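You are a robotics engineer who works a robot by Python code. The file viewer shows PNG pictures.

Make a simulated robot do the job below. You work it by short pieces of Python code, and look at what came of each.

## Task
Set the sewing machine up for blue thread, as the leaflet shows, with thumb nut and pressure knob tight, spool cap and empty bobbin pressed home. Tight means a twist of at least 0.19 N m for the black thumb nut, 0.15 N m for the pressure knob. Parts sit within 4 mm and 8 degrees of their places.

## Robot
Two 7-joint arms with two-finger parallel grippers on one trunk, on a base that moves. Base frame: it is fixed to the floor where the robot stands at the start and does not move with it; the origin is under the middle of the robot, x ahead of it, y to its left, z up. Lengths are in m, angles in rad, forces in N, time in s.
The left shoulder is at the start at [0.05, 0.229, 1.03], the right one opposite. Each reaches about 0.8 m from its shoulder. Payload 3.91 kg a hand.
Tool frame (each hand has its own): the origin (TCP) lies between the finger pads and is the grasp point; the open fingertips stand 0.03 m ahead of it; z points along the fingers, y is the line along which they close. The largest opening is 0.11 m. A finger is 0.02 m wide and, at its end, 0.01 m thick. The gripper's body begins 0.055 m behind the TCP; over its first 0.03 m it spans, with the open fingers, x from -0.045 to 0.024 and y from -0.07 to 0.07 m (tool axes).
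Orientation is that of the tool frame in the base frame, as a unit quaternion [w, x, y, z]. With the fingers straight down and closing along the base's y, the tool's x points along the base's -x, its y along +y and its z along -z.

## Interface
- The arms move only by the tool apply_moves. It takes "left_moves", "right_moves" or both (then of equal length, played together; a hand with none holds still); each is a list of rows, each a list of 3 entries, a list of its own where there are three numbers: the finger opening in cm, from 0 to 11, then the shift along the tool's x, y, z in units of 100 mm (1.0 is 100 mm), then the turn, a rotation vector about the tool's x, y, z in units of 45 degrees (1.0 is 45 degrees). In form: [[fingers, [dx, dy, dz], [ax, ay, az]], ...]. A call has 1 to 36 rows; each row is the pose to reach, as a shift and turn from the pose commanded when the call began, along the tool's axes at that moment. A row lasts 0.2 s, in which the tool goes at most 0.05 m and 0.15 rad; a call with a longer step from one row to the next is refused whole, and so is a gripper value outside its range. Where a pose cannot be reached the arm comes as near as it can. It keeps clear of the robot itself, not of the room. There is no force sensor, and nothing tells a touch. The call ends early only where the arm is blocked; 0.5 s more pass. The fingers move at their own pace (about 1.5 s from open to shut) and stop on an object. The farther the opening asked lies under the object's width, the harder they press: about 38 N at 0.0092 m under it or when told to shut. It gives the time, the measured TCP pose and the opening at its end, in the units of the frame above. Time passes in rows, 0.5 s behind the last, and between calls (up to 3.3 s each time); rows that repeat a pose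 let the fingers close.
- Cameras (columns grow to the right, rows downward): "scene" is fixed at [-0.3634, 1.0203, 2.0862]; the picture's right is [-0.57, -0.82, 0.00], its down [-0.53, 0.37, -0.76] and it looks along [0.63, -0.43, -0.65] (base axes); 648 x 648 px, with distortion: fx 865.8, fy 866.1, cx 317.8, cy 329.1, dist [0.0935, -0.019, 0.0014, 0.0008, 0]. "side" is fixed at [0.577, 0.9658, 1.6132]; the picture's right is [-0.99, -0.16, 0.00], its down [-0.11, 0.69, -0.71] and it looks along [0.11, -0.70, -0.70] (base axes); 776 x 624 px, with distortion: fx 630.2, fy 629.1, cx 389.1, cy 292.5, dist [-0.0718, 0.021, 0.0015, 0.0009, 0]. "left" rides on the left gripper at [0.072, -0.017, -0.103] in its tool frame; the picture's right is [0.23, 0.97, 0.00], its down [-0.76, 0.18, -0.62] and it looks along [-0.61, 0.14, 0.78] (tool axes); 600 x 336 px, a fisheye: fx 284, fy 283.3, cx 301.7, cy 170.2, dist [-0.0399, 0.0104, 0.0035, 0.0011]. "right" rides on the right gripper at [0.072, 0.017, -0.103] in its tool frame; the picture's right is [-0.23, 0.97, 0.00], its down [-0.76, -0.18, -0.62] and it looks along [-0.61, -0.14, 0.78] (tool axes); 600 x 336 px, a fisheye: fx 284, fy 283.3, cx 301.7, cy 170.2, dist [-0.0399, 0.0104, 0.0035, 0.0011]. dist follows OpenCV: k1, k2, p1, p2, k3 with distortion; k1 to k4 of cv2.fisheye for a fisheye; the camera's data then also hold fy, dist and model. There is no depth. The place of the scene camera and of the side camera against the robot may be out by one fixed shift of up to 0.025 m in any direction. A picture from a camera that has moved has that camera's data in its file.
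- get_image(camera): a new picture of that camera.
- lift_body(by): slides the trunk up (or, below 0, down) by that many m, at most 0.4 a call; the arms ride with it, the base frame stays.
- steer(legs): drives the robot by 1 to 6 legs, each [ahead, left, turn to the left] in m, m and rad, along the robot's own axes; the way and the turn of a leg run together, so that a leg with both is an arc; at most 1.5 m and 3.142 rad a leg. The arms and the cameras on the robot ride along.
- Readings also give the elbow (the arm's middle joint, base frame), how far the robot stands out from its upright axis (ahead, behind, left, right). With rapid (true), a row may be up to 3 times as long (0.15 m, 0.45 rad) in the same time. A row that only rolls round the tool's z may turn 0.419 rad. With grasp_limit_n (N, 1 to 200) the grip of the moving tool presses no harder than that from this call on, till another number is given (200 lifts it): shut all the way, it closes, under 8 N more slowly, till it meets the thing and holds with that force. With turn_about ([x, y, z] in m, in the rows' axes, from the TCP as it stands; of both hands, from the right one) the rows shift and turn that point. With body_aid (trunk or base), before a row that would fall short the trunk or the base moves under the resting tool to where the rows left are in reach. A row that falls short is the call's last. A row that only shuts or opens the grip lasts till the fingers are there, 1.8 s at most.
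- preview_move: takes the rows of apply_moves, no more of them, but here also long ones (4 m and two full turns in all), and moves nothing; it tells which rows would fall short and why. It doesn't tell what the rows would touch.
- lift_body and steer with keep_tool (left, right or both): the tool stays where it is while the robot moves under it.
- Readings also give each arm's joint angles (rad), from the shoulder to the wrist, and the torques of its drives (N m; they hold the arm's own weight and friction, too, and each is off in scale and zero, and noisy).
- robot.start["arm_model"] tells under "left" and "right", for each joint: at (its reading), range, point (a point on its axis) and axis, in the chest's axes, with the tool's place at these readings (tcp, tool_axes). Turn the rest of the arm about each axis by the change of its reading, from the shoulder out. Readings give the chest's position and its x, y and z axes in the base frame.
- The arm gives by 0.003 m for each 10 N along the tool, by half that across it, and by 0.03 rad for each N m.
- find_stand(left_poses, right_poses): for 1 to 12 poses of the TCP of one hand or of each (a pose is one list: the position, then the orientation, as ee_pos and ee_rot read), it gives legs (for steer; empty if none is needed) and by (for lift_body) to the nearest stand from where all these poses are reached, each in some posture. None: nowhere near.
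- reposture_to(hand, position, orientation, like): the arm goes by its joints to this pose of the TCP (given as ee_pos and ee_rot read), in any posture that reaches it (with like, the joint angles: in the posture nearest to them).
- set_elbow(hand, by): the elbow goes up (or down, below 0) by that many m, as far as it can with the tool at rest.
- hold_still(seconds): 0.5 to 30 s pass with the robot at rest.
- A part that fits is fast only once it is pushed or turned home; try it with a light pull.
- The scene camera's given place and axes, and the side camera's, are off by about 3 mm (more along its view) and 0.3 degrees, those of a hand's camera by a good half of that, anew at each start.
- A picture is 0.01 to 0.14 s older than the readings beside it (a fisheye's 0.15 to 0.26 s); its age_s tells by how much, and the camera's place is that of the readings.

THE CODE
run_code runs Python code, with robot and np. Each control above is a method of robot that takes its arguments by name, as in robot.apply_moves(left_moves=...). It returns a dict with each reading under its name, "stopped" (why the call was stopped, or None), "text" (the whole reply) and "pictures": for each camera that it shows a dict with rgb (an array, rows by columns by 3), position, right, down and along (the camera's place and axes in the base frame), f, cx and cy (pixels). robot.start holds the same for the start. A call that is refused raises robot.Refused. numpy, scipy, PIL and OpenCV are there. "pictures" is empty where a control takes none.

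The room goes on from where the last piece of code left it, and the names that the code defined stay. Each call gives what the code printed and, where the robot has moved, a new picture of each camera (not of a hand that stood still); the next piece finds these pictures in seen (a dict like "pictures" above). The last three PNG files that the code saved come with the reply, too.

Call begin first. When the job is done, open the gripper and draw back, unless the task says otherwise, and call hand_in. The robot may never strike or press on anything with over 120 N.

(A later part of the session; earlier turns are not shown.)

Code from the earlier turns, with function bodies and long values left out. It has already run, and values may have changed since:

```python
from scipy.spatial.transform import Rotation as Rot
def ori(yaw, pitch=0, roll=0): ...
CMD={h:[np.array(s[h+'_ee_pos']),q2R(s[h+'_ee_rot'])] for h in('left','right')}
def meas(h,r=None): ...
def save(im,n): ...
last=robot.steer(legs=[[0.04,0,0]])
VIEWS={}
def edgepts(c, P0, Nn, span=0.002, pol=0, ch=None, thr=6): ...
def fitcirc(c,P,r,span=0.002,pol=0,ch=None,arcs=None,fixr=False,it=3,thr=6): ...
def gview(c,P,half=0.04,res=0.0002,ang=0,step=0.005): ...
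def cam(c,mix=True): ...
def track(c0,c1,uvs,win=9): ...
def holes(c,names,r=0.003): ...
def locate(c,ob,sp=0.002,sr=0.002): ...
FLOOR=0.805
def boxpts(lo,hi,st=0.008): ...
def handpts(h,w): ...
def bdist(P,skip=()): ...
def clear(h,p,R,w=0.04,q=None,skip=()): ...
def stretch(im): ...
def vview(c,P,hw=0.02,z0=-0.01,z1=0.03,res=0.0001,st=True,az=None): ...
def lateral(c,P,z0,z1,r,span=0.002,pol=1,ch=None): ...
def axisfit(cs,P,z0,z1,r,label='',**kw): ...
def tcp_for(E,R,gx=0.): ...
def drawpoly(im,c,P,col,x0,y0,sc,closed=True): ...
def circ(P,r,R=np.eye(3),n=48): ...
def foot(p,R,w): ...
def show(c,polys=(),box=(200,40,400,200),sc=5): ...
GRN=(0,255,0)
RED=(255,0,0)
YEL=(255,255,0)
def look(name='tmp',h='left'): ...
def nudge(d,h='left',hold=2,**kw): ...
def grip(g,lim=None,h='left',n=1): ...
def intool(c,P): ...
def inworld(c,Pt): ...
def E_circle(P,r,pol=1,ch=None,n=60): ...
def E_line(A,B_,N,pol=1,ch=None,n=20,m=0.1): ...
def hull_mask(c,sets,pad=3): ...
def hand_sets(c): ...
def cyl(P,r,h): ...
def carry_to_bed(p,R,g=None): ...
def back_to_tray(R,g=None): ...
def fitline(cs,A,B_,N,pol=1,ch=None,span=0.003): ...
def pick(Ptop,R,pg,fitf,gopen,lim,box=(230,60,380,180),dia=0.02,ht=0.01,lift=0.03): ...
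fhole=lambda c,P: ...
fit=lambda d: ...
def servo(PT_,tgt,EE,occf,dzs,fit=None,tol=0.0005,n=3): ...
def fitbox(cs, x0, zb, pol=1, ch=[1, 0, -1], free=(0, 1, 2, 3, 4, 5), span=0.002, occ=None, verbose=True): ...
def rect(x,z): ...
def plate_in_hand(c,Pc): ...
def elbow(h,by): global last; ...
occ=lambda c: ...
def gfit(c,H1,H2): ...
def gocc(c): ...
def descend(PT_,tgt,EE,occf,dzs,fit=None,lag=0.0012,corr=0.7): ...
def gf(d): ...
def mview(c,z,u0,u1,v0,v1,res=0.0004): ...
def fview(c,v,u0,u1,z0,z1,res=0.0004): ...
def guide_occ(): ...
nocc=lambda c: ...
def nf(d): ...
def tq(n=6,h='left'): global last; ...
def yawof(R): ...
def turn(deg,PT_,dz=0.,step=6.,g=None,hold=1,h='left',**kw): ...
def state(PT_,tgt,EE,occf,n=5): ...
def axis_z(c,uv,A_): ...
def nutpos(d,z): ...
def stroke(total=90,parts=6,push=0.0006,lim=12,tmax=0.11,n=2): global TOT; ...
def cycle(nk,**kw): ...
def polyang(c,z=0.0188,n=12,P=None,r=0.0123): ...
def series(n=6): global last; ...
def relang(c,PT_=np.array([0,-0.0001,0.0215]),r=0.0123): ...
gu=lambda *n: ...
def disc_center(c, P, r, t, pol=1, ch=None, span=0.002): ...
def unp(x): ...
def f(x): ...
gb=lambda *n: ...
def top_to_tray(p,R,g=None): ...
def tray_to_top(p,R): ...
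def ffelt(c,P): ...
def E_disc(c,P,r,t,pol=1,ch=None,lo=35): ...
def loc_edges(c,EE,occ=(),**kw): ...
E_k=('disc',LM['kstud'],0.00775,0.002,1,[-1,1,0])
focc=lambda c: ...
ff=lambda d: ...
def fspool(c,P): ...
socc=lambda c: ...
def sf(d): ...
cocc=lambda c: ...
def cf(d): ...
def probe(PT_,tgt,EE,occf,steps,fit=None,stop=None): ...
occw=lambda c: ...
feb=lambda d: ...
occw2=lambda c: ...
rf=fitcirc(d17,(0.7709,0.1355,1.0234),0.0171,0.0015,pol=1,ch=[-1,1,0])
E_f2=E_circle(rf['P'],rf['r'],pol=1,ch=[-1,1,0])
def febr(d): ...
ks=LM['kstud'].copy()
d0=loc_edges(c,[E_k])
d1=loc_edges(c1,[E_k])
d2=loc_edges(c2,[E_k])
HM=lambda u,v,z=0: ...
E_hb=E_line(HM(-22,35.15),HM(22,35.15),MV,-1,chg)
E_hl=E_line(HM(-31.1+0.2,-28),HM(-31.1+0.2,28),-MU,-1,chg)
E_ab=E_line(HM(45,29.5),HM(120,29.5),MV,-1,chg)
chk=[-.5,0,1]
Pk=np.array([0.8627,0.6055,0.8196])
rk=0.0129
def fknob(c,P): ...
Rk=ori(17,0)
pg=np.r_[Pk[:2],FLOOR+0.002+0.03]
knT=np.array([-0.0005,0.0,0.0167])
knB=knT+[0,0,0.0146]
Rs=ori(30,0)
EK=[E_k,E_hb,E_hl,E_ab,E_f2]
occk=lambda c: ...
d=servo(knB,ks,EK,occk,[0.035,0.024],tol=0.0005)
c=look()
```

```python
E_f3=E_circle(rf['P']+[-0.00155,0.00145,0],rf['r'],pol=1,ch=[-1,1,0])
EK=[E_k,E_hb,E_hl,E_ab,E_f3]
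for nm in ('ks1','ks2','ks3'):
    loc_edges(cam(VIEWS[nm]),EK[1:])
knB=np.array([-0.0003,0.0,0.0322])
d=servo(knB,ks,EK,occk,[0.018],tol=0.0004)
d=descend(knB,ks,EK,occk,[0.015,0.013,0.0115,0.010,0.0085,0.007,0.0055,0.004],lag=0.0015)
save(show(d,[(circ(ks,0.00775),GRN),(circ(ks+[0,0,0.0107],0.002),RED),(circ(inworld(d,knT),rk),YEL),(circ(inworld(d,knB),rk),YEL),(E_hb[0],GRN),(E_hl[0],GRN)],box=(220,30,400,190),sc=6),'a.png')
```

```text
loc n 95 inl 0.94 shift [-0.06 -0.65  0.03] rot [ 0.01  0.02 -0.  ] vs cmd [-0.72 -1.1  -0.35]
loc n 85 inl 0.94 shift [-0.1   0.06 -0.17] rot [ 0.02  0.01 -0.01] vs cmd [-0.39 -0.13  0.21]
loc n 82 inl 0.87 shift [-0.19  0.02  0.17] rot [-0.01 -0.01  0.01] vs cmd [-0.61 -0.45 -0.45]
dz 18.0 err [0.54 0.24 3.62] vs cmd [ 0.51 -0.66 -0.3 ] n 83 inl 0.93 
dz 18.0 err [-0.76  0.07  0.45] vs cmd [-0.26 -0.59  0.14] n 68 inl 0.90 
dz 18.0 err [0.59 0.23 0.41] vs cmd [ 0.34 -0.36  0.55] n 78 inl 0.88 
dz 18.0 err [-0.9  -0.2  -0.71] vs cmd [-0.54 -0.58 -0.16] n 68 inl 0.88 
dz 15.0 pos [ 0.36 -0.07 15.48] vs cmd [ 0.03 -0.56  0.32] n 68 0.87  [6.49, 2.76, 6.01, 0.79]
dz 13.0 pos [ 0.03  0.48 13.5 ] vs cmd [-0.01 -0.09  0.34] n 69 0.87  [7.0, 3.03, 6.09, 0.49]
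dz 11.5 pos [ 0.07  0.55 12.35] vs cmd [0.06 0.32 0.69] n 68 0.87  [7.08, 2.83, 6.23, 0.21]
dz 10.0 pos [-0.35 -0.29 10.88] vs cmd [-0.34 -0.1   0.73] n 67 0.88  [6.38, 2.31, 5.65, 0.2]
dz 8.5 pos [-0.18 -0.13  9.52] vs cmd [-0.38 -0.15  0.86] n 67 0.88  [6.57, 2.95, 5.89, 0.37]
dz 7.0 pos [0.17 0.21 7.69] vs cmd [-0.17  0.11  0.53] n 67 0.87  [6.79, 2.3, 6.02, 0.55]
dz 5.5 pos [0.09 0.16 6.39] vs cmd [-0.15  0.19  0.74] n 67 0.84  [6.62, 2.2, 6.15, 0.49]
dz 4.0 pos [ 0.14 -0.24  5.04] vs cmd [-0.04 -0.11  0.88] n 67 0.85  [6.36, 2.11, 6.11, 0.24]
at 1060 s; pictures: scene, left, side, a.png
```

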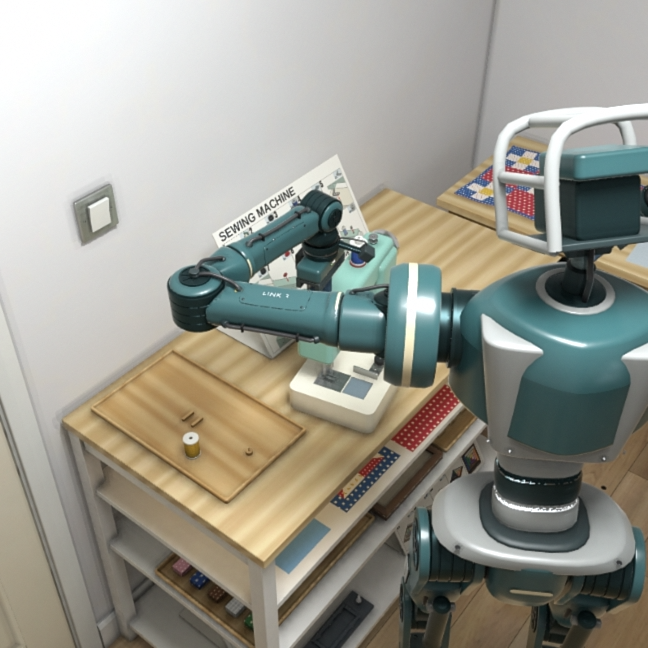

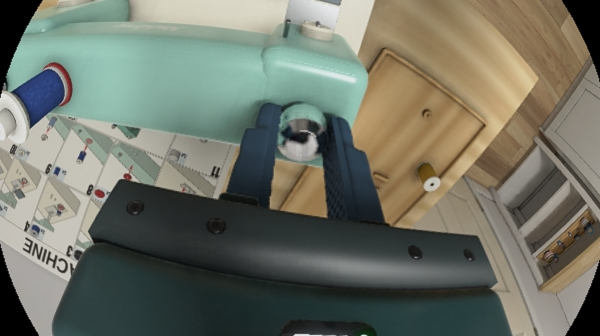

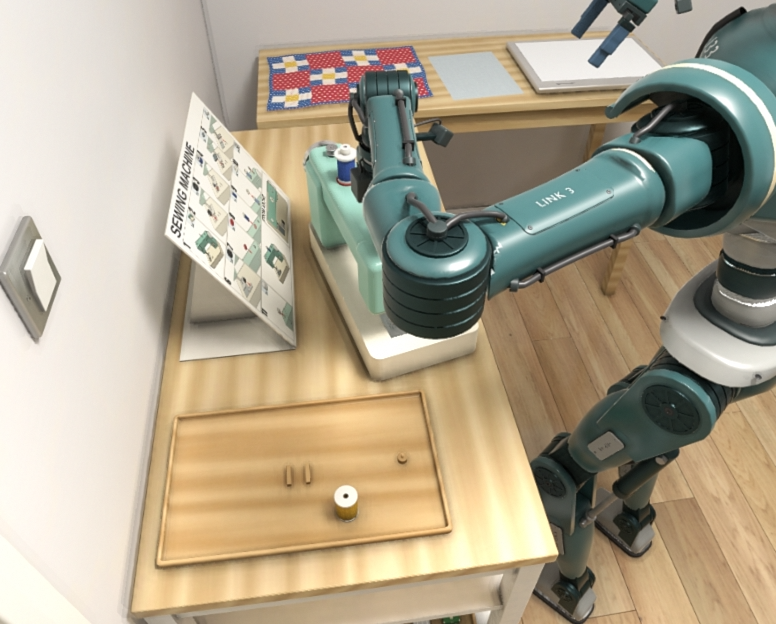

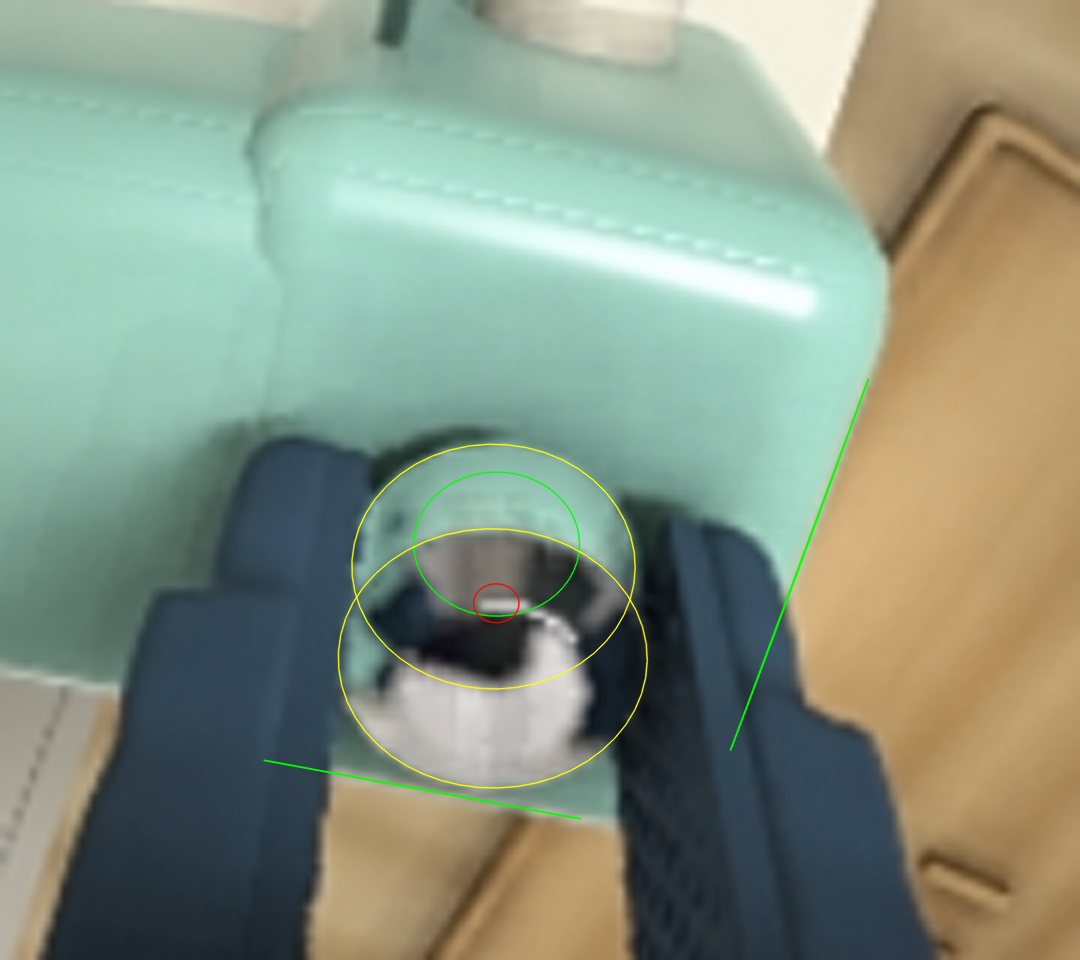

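```python
EK2=EK[1:]
d=probe(knB,ks,EK2,occk,[-0.001]*6,stop=lambda off:off[2]>0.0022)
save(show(d,[(circ(inworld(d,knT),rk),YEL),(circ(inworld(d,knB),rk),YEL),(E_hb[0],GRN),(E_hl[0],GRN)],box=(220,30,400,190),sc=6),'a.png')
print(tq(4))
```

```text
step -1.0 pos [0.19 0.07 3.65] vs cmd [0.03 0.14 0.5 ] ~F 2 0.85  [6.53, 2.57, 5.75, 0.78] 0.0249
step -1.0 pos [0.2  0.1  3.57] vs cmd [0.02 0.2  1.42] ~F 5 0.84  [5.95, 2.77, 5.27, 0.8] 0.0249
step -1.0 pos [0.23 0.15 3.53] vs cmd [0.   0.23 2.37] ~F 8 0.85  [5.04, 1.73, 4.56, 0.91] 0.0249
(array([5.4225, 1.65  , 4.6475, 1.2225, 0.3675, 0.5225, 0.0025]), array([0.0691, 0.0696, 0.0512, 0.075 , 0.0259, 0.0342, 0.0148]))
at 1064 s; pictures: scene, side, a.png
```

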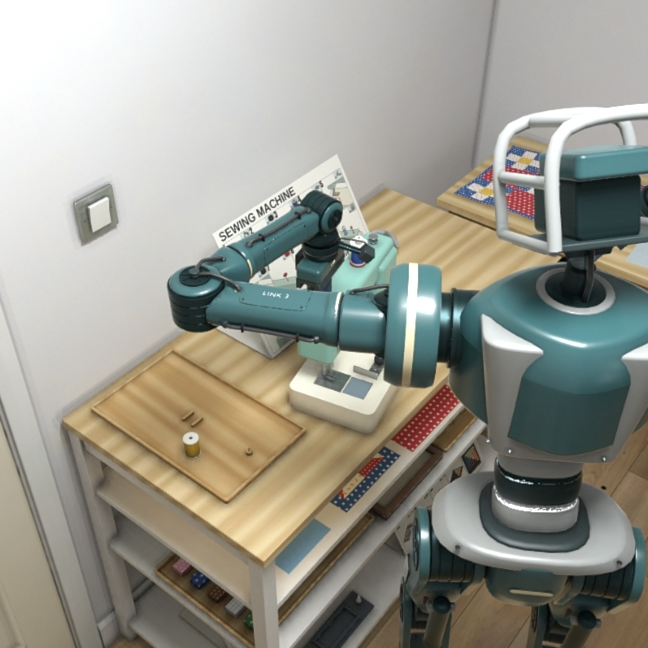

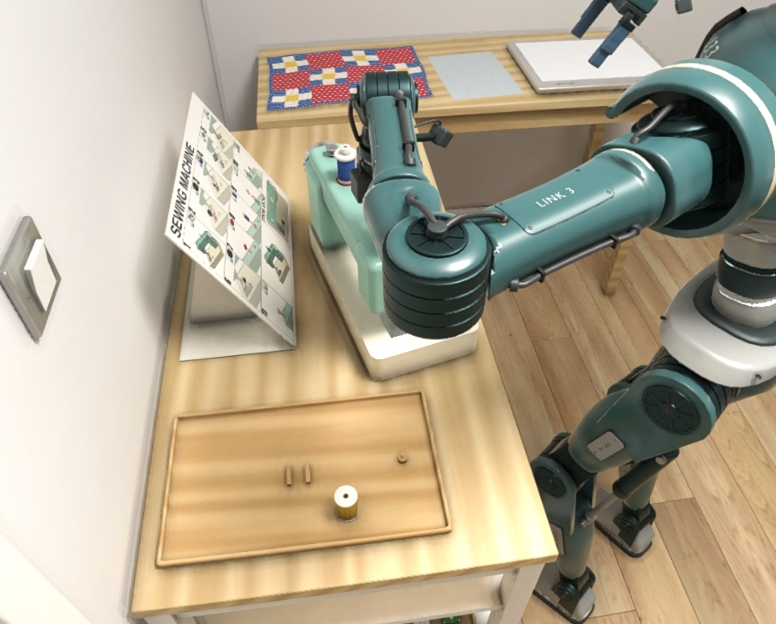

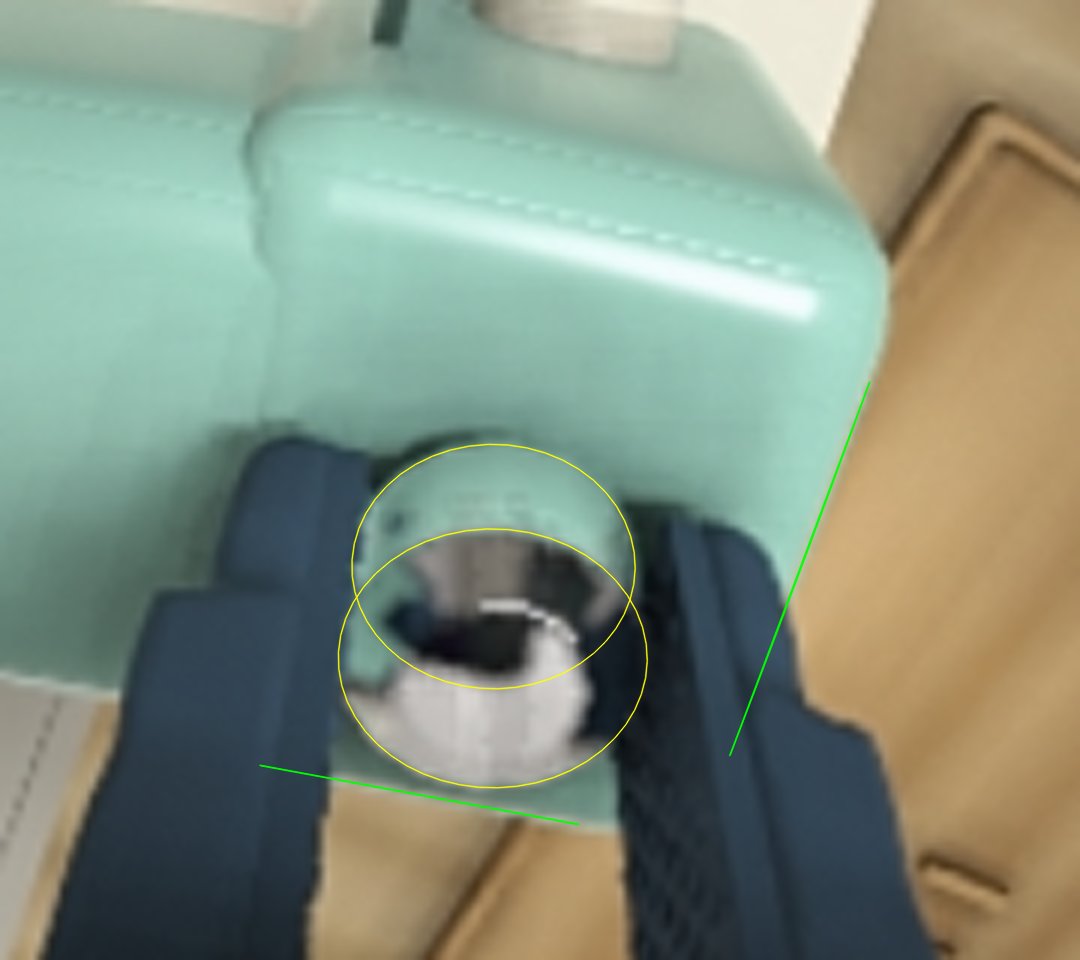

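```python
c=look(); d=loc_edges(c,EK2,occk(c)); print((inworld(d,knB)-ks)*1e3)
def kstroke(total,chunk=30,dz=-0.0008,tmax=0.2):
    done=0
    while done<total:
        a=min(chunk,total-done)
        r=turn(-a,knB,dz=dz*a/360,step=10,hold=0); done+=a
        p=meas('left'); t7=last['left_joint torques'][6]
        yerr=np.degrees(Rot.from_matrix(p[1]@CMD['left'][1].T).as_rotvec())
        print('turned',done,'q7 %.2f'%last['left_joint angles'][6],'t7',t7,'off',((p[0]-CMD['left'][0])*1e3).round(1),'rot',yerr.round(1),'w',last['left_gripper_width'],last['left_joint torques'][:6])
        if r['stopped'] or abs(t7)>tmax: break
    return done
KT=kstroke(260)
c=look(); save(show(c,[(circ(inworld(c,knT),rk),YEL)],box=(220,30,400,190),sc=6),'a.png')
```

```text
loc n 67 inl 0.84 shift [-0.18 -0.01  1.77] rot [-0.01 -0.   -0.02] vs cmd [0.04 0.18 2.42]
[0.2587 0.1031 3.577 ]
turned 30 q7 1.35 t7 -0.08 off [ 0.1 -0.1  1.8] rot [-0.1 -0.3  0.2] w 0.0249 [4.74, 1.88, 4.51, 1.23, 0.35, 0.42]
turned 60 q7 0.83 t7 -0.02 off [ 0.1 -0.2  1.6] rot [-0.1 -0.3  0.1] w 0.0249 [4.85, 2.19, 4.93, 1.36, 0.32, 0.46]
turned 90 q7 0.30 t7 -0.05 off [ 0.2 -0.2  1.6] rot [-0.1 -0.4  0.3] w 0.0249 [4.85, 1.72, 4.74, 1.38, 0.4, 0.38]
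turned 120 q7 -0.23 t7 -0.08 off [ 0.1 -0.1  1.6] rot [-0.2 -0.3 -0. ] w 0.0249 [4.75, 2.83, 4.76, 0.66, 0.11, 0.15]
turned 150 q7 -0.75 t7 -0.04 off [-1.6 -0.5  2.1] rot [-0.2 -0.1  0.3] w 0.0249 [4.99, 2.49, 4.77, 0.44, 0.03, 0.07]
turned 180 q7 -1.27 t7 -0.02 off [-1.6 -0.5  2.1] rot [-0.1 -0.   0.1] w 0.0249 [4.51, 1.96, 4.64, 1.28, 0.27, 0.35]
turned 210 q7 -1.80 t7 -0.03 off [-1.6 -0.4  2.2] rot [-0.2 -0.1  0.2] w 0.0249 [4.91, 3.4, 4.83, 0.88, 0.01, 0.25]
turned 240 q7 -2.32 t7 -0.07 off [-1.6 -0.4  2.1] rot [-0.3 -0.1  0.1] w 0.0249 [4.84, 2.88, 4.73, 0.77, 0.01, 0.09]
turned 260 q7 -2.67 t7 -0.03 off [-1.5 -0.4  2.1] rot [-0.2  0.1  0.2] w 0.0249 [4.84, 3.2, 4.59, 0.5, 0.02, 0.15]
at 1072 s; pictures: scene, left, side, a.png
```

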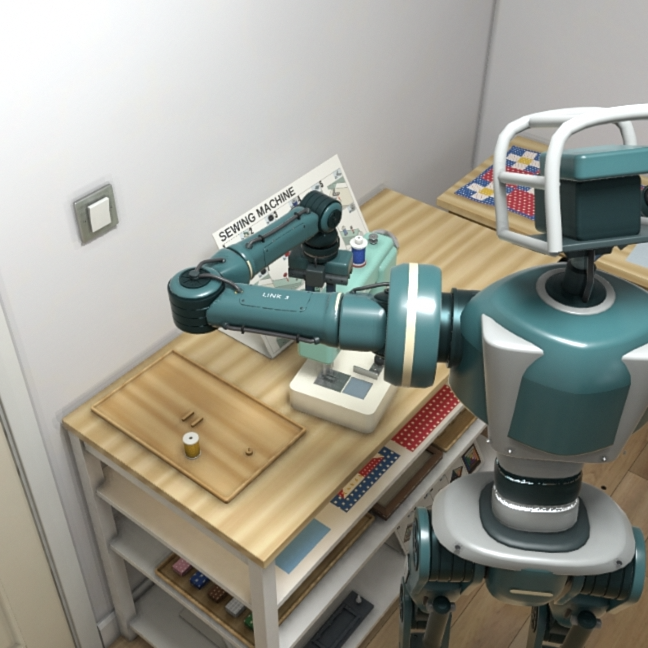

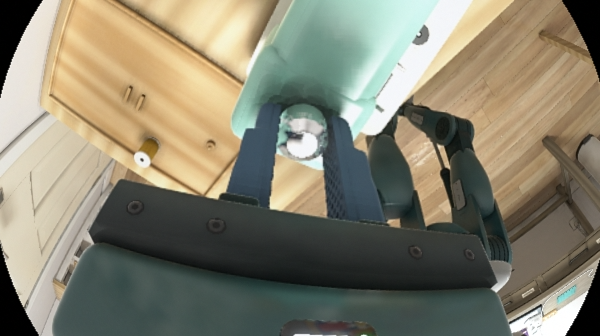

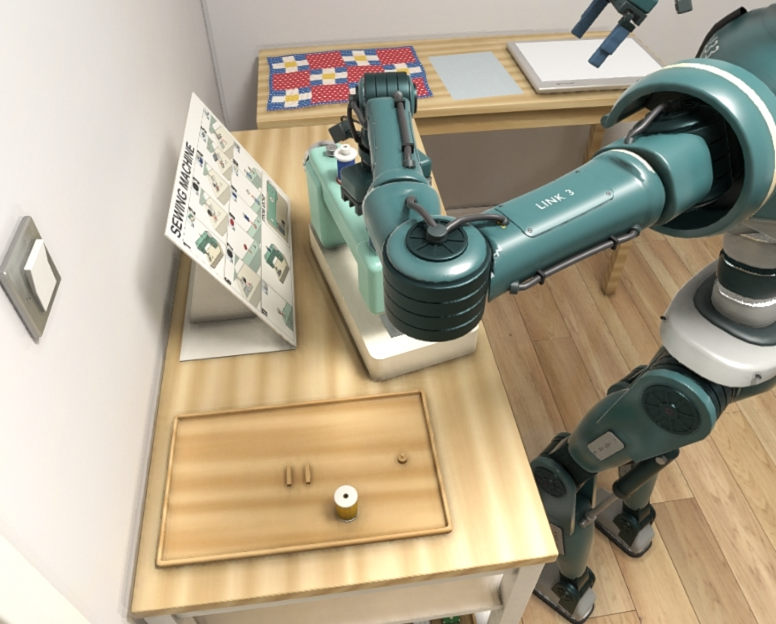

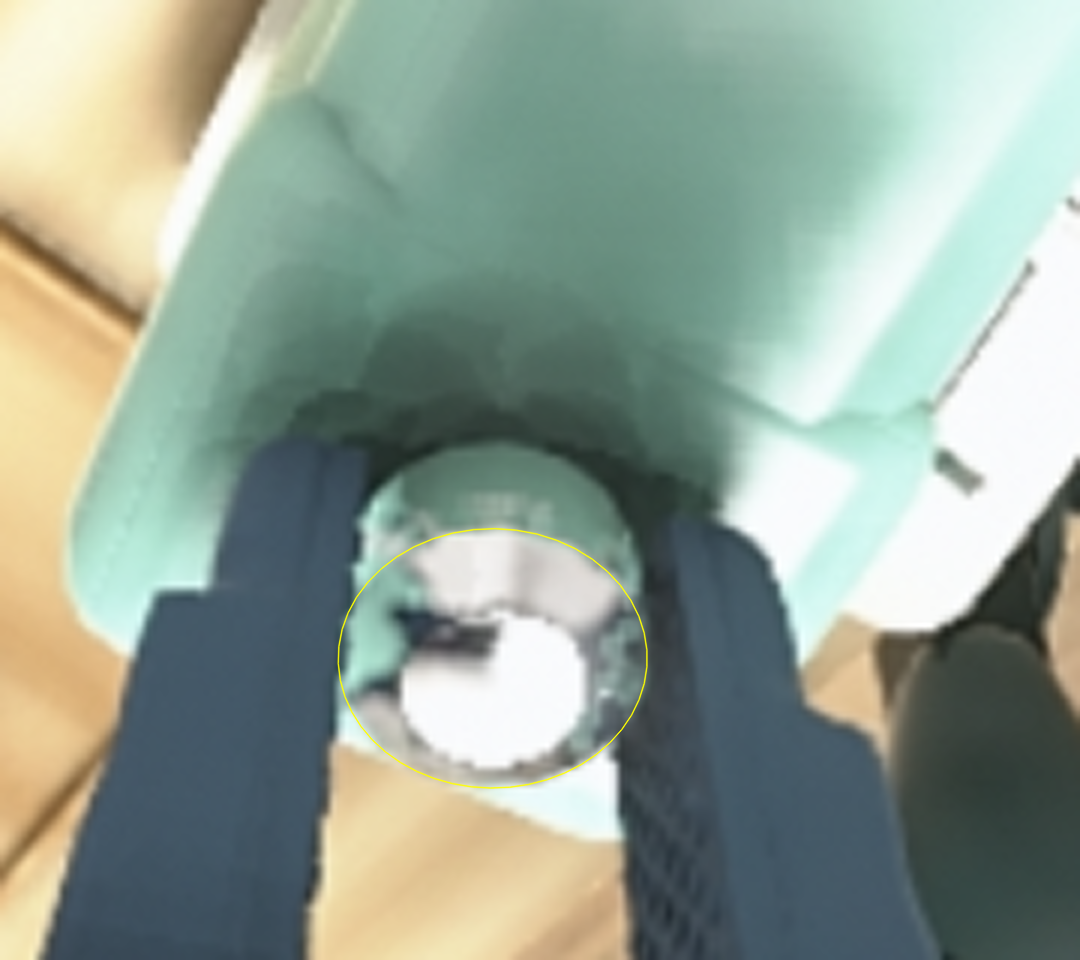

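```python
def kback(to=30):
    nudge([0,0,0.0015],v=0.002)
    grip(3.8,n=2)
    y=yawof(CMD['left'][1]); q7=last['left_joint angles'][6]
    want=np.degrees(1.88-q7)+(to-30); dl=(to-y)%360
    if abs(dl-want)>180: dl+=360*np.sign(want-dl)
    turn(dl,np.zeros(3),step=20,hold=3)
def kmeas(name):
    c=look(name); Pr=np.r_[ks[:2],1.0425]
    d=loc_edges(c,EK2,[cyl(Pr,0.0145,0.018)])
    return d
kback(); dk1=kmeas('kk1'); print(last['left_joint angles'],dk1['pose'][0]-ks)
z0=ks[2]+0.0036+0.0155
save(np.hstack([show(dk1,[(circ(np.r_[ks[:2],z0],rk),YEL),(circ(np.r_[ks[:2],z0-0.0155],rk),RED)],box=(250,80,360,180),sc=7),show(dk1,[],box=(250,80,360,180),sc=7)]),'a.png')
```

```text
width 0.0379
loc n 76 inl 0.87 shift [ 0.59 -0.14 -0.15] rot [-0.04 -0.02  0.07] vs cmd [ 0.22 -0.24 -0.07]
[0.951, 1.482, -0.935, 2.142, 1.536, -1.614, 1.869] [ 0.0005 -0.0005  0.0342]
at 1077 s; pictures: scene, left, side, a.png
```

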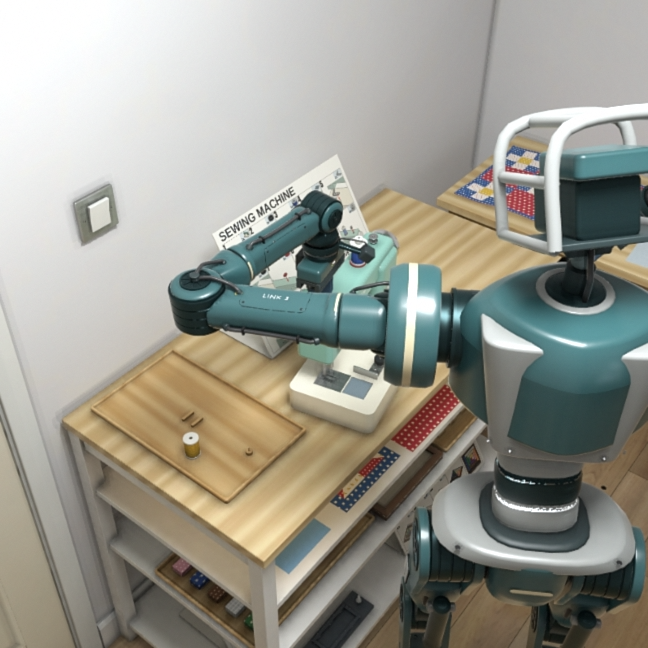

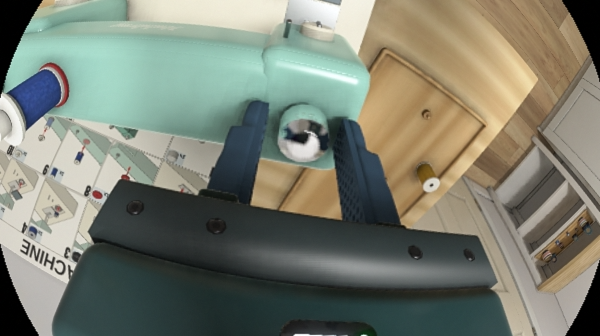

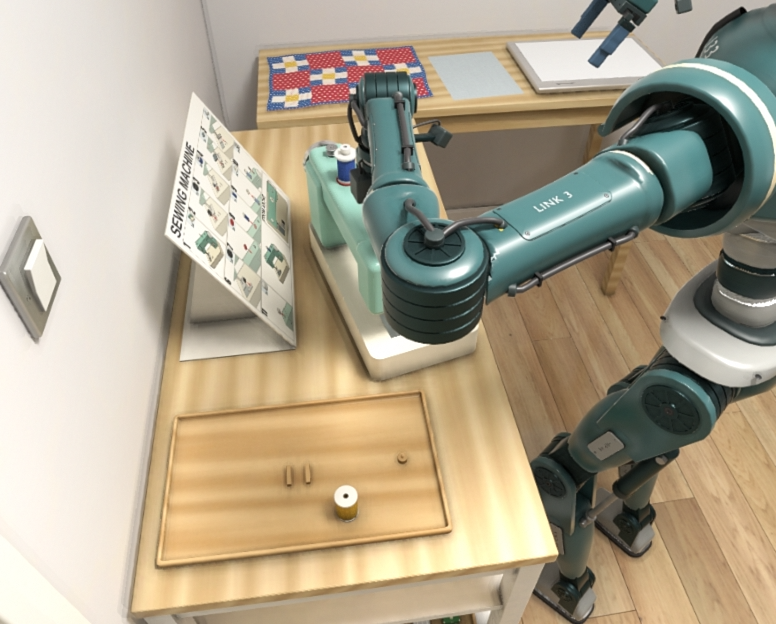

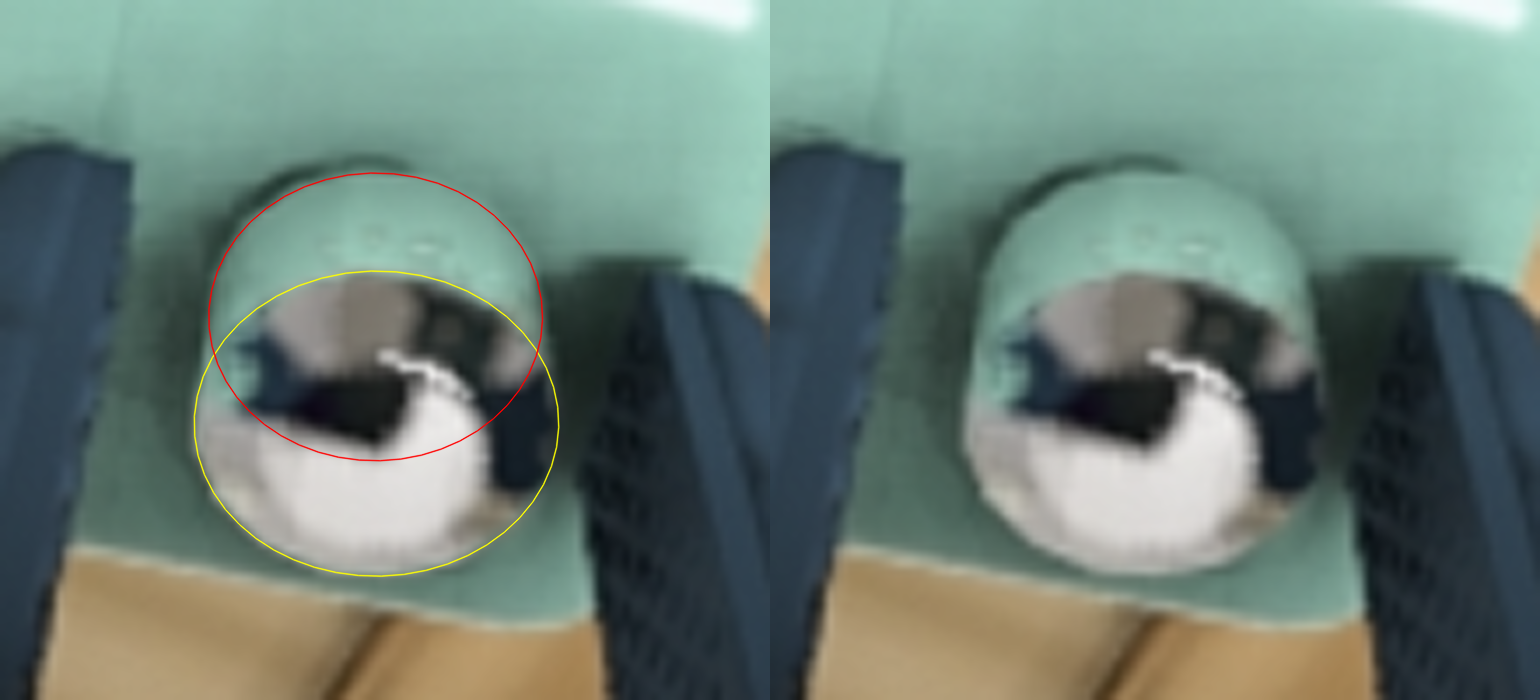

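```python
def kz(d):
    P=np.r_[ks[:2],1.0425]
    for it in range(2):
        dd=P[:2]-d['position'][:2]; a0=np.arctan2(dd[1],dd[0]); a=a0+np.radians(np.arange(-40,41,4)); Nn=np.c_[np.cos(a),np.sin(a),0*a]
        off,m,ok=edgepts(d,P+rk*Nn,Nn,0.002,1,[-1,1,0],2)
        k=(np.linalg.norm(dd)+rk)/(d['position'][2]-P[2])
        P[2]+=np.median(off[ok]/np.cos(a-a0)[ok])/k
    return round((P[2]-ks[2]-0.0155)*1e3,2)
print('gap',kz(dk1),[k for k in last if 'elbow' in k],last.get('left_elbow'))
def kgrip(d,zoff=0.0335,lim=16,push=0.0012,start=80):
    e=d['pose'][0]-(ks+[0,0,zoff]); nudge(-e,v=0.003)
    turn(start-30,np.zeros(3),step=20,hold=2)
    grip(0,lim,n=3); nudge([0,0,-push],v=0.002,hold=0)
    print('elbow',last.get('left_elbow'),last['left_joint angles'])
knB=np.array([0,0,0.0322])
kgrip(dk1); n_=kstroke(310,dz=-0.001); KT+=n_; print(KT)
```

```text
gap 3.43 ['left_elbow', 'right_elbow'] [0.5967, 0.5783, 1.2346]
width 0.0252
elbow [0.5956, 0.5789, 1.2376] [0.925, 1.491, -0.913, 2.145, 1.536, -1.606, 2.742]
turned 30 q7 2.22 t7 0.01 off [0.5 0.7 0.3] rot [-0.2 -0.1  0.1] w 0.0252 [5.51, 3.72, 5.21, 1.15, 0.34, 0.27]
turned 60 q7 1.70 t7 -0.01 off [0.5 0.6 0.3] rot [-0.1 -0.2  0.3] w 0.0252 [4.0, 4.55, 4.19, 1.97, 0.63, 0.15]
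turned 90 q7 1.17 t7 -0.06 off [0.5 0.5 0.3] rot [-0.2 -0.1  0.2] w 0.0252 [4.48, 3.93, 4.45, 1.55, 0.6, -0.14]
turned 120 q7 0.64 t7 -0.07 off [0.5 0.5 0.3] rot [-0.3 -0.1 -0.1] w 0.0252 [4.95, 5.16, 4.91, 1.55, 0.31, -0.32]
turned 150 q7 0.12 t7 -0.02 off [0.4 0.4 0.2] rot [-0.2 -0.  -0. ] w 0.0253 [5.76, 5.07, 4.64, 1.36, 0.43, -0.41]
turned 180 q7 -0.41 t7 -0.11 off [0.3 0.4 0.2] rot [-0.3  0.  -0.1] w 0.0252 [5.35, 5.59, 5.12, 0.74, 0.02, 0.09]
turned 210 q7 -0.93 t7 -0.1 off [0.2 0.5 0.3] rot [-0.3  0.  -0.1] w 0.0252 [5.08, 5.23, 4.86, 0.65, 0.12, -0.09]
turned 240 q7 -1.45 t7 -0.05 off [0.1 0.5 0.3] rot [-0.2  0.2 -0.2] w 0.0252 [4.68, 4.96, 4.38, 0.8, 0.04, -0.02]
turned 270 q7 -1.98 t7 -0.03 off [0.2 0.6 0.3] rot [-0.2  0.1 -0.2] w 0.0252 [4.98, 4.97, 4.78, 0.66, 0.08, 0.04]
turned 300 q7 -2.50 t7 -0.03 off [0.1 0.7 0.3] rot [-0.4 -0.1 -0.2] w 0.0252 [4.51, 5.26, 4.2, 0.98, 0.15, -0.06]
turned 310 q7 -2.68 t7 -0.11 off [0.1 0.8 0.3] rot [-0.4 -0.1 -0.1] w 0.0252 [4.36, 5.2, 4.54, 0.69, 0.13, -0.04]
570
at 1091 s; pictures: scene, left, side
```

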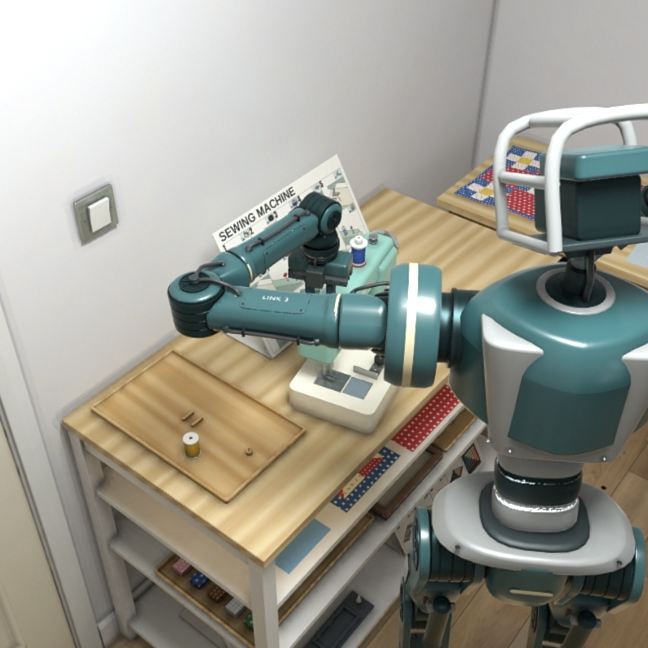

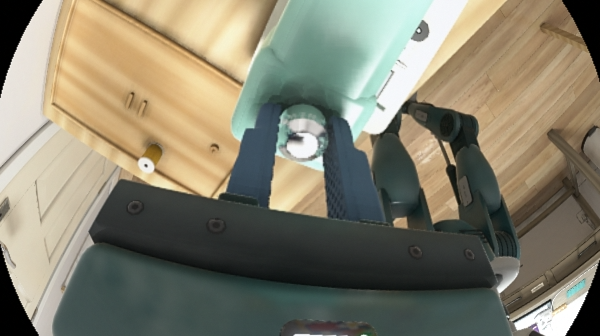

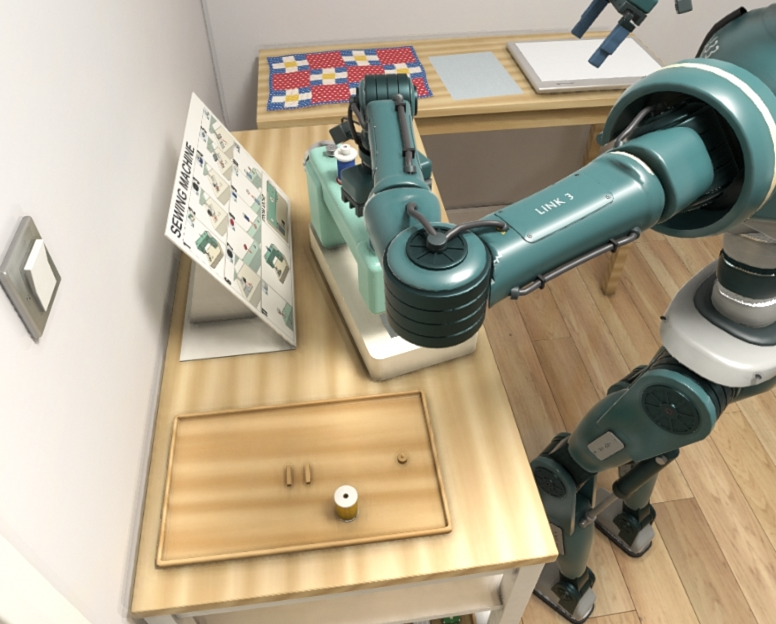

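```python
kback(); dk2=kmeas('kk2'); print('gap',kz(dk2),dk2['pose'][0]-ks,last['left_elbow'])
save(np.hstack([show(x,[(circ(np.r_[ks[:2],z0],rk),YEL),(circ(np.r_[ks[:2],z0-0.0155],rk),RED)],box=(250,80,360,180),sc=7) for x in (dk1,dk2)]),'a.png')
```

```text
width 0.038
loc n 74 inl 0.84 shift [ 0.09 -0.29  0.5 ] rot [-0.03 -0.01  0.04] vs cmd [ 0.23 -0.13  0.3 ]
gap 2.67 [0.     0.0001 0.0333] [0.5945, 0.5791, 1.2304]
at 1096 s; pictures: scene, left, side, a.png
```

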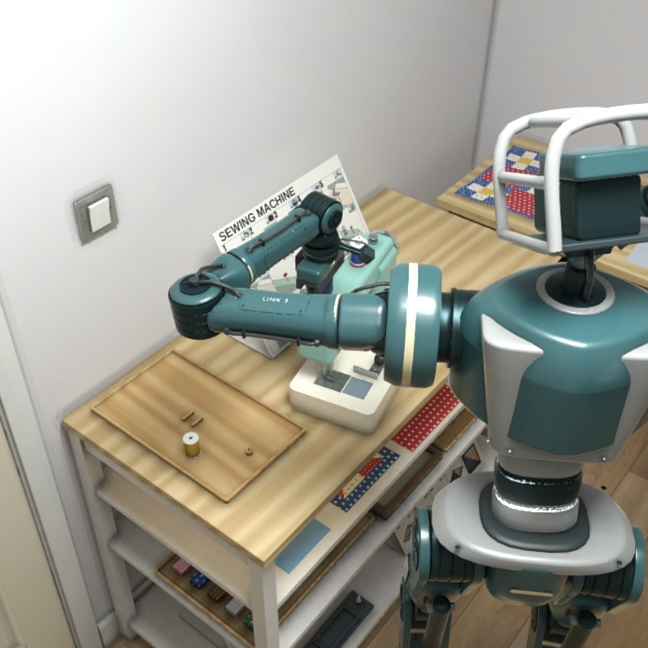

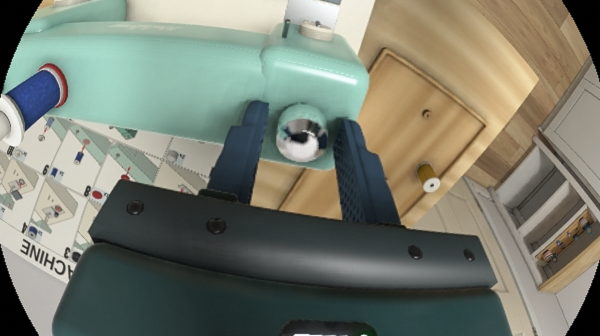

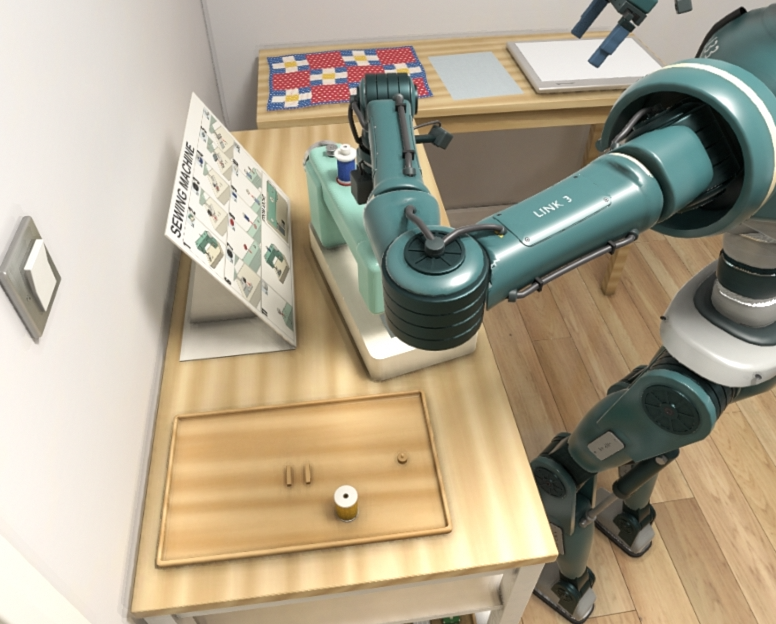

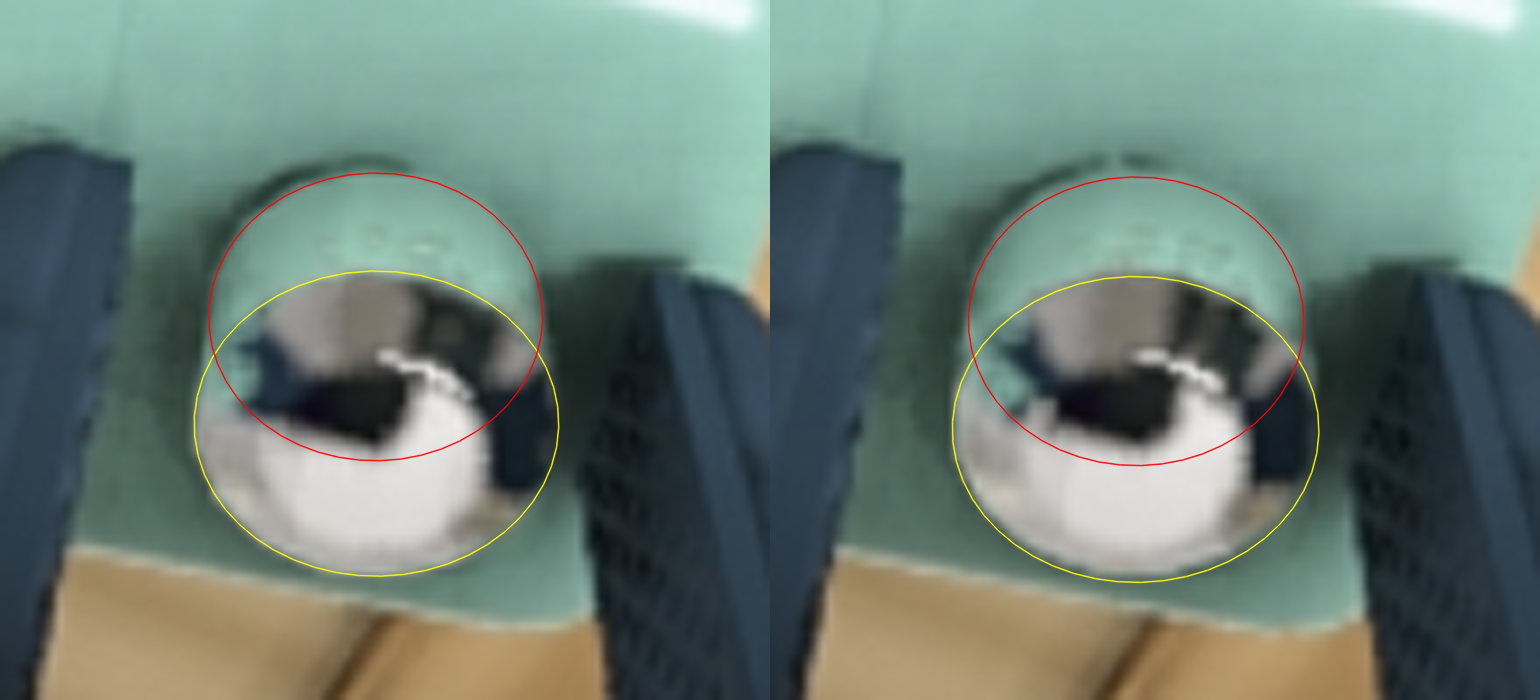

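```python
kgrip(dk2); n_=kstroke(310,dz=-0.001); KT+=n_; print(KT)
if n_>=310:
    kback(); dk3=kmeas('kk3'); print('gap',kz(dk3),dk3['pose'][0]-ks,last['left_elbow'])
    save(np.hstack([show(x,[(circ(np.r_[ks[:2],z0],rk),YEL),(circ(np.r_[ks[:2],z0-0.0155],rk),RED)],box=(250,80,360,180),sc=7) for x in (dk2,dk3)]),'a.png')
```

```text
width 0.0253
elbow [0.5915, 0.5806, 1.2313] [0.717, 1.471, -0.693, 2.145, 1.522, -1.63, 2.74]
turned 30 q7 2.22 t7 -0.05 off [0.4 0.4 1.1] rot [-0.2  0.1  0.1] w 0.0253 [5.42, 5.94, 5.42, 0.8, 0.01, 0.04]
turned 60 q7 1.69 t7 -0.04 off [0.4 0.4 1.2] rot [-0.1  0.1  0.1] w 0.0253 [5.26, 5.36, 5.27, 0.91, -0.01, -0.04]
turned 90 q7 1.17 t7 -0.07 off [0.3 0.4 1.2] rot [ 0.   0.1 -0.1] w 0.0253 [5.87, 4.96, 5.17, 1.66, 0.3, 0.28]
turned 120 q7 0.65 t7 -0.02 off [0.4 0.4 1.2] rot [0.  0.1 0. ] w 0.0253 [5.83, 4.93, 5.18, 1.21, 0.3, 0.35]
turned 150 q7 0.12 t7 0.03 off [0.3 0.5 1.2] rot [ 0.  -0.2 -0.2] w 0.0253 [5.63, 5.06, 4.33, 1.14, 0.3, 0.46]
turned 180 q7 -0.40 t7 -0.08 off [0.4 0.5 1.1] rot [-0.  -0.2  0. ] w 0.0253 [4.99, 4.92, 4.77, 1.28, 0.19, 0.37]
turned 210 q7 -0.93 t7 -0.07 off [0.9 0.2 0.1] rot [-0.4 -0.  -0.2] w 0.0253 [5.1, 5.39, 4.53, 1.09, 0.26, 0.37]
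turned 240 q7 -1.45 t7 0.0 off [0.9 0.1 0.2] rot [-0.3 -0.2  0. ] w 0.0253 [5.37, 6.54, 5.1, 0.97, 0.04, 0.22]
turned 270 q7 -1.98 t7 -0.02 off [0.9 0.1 0.2] rot [-0.4 -0.3 -0.1] w 0.0253 [4.54, 6.34, 4.25, 1.07, 0.22, -0.11]
turned 300 q7 -2.50 t7 -0.06 off [ 0.9 -0.   0.2] rot [-0.3 -0.1  0. ] w 0.0253 [5.48, 5.57, 4.27, 0.85, -0.02, -0.11]
turned 310 q7 -2.68 t7 -0.04 off [ 0.9 -0.   0.1] rot [-0.4  0.  -0.3] w 0.0253 [5.24, 6.31, 5.2, 0.71, 0.09, 0.06]
880
width 0.0382
loc n 74 inl 0.86 shift [-0.09 -0.62  0.5 ] rot [-0.07 -0.01  0.08] vs cmd [-0.08 -0.43 -0.04]
gap 1.75 [-0.0003 -0.0003  0.0326] [0.5953, 0.5764, 1.2226]
at 1116 s; pictures: scene, side, a.png
```

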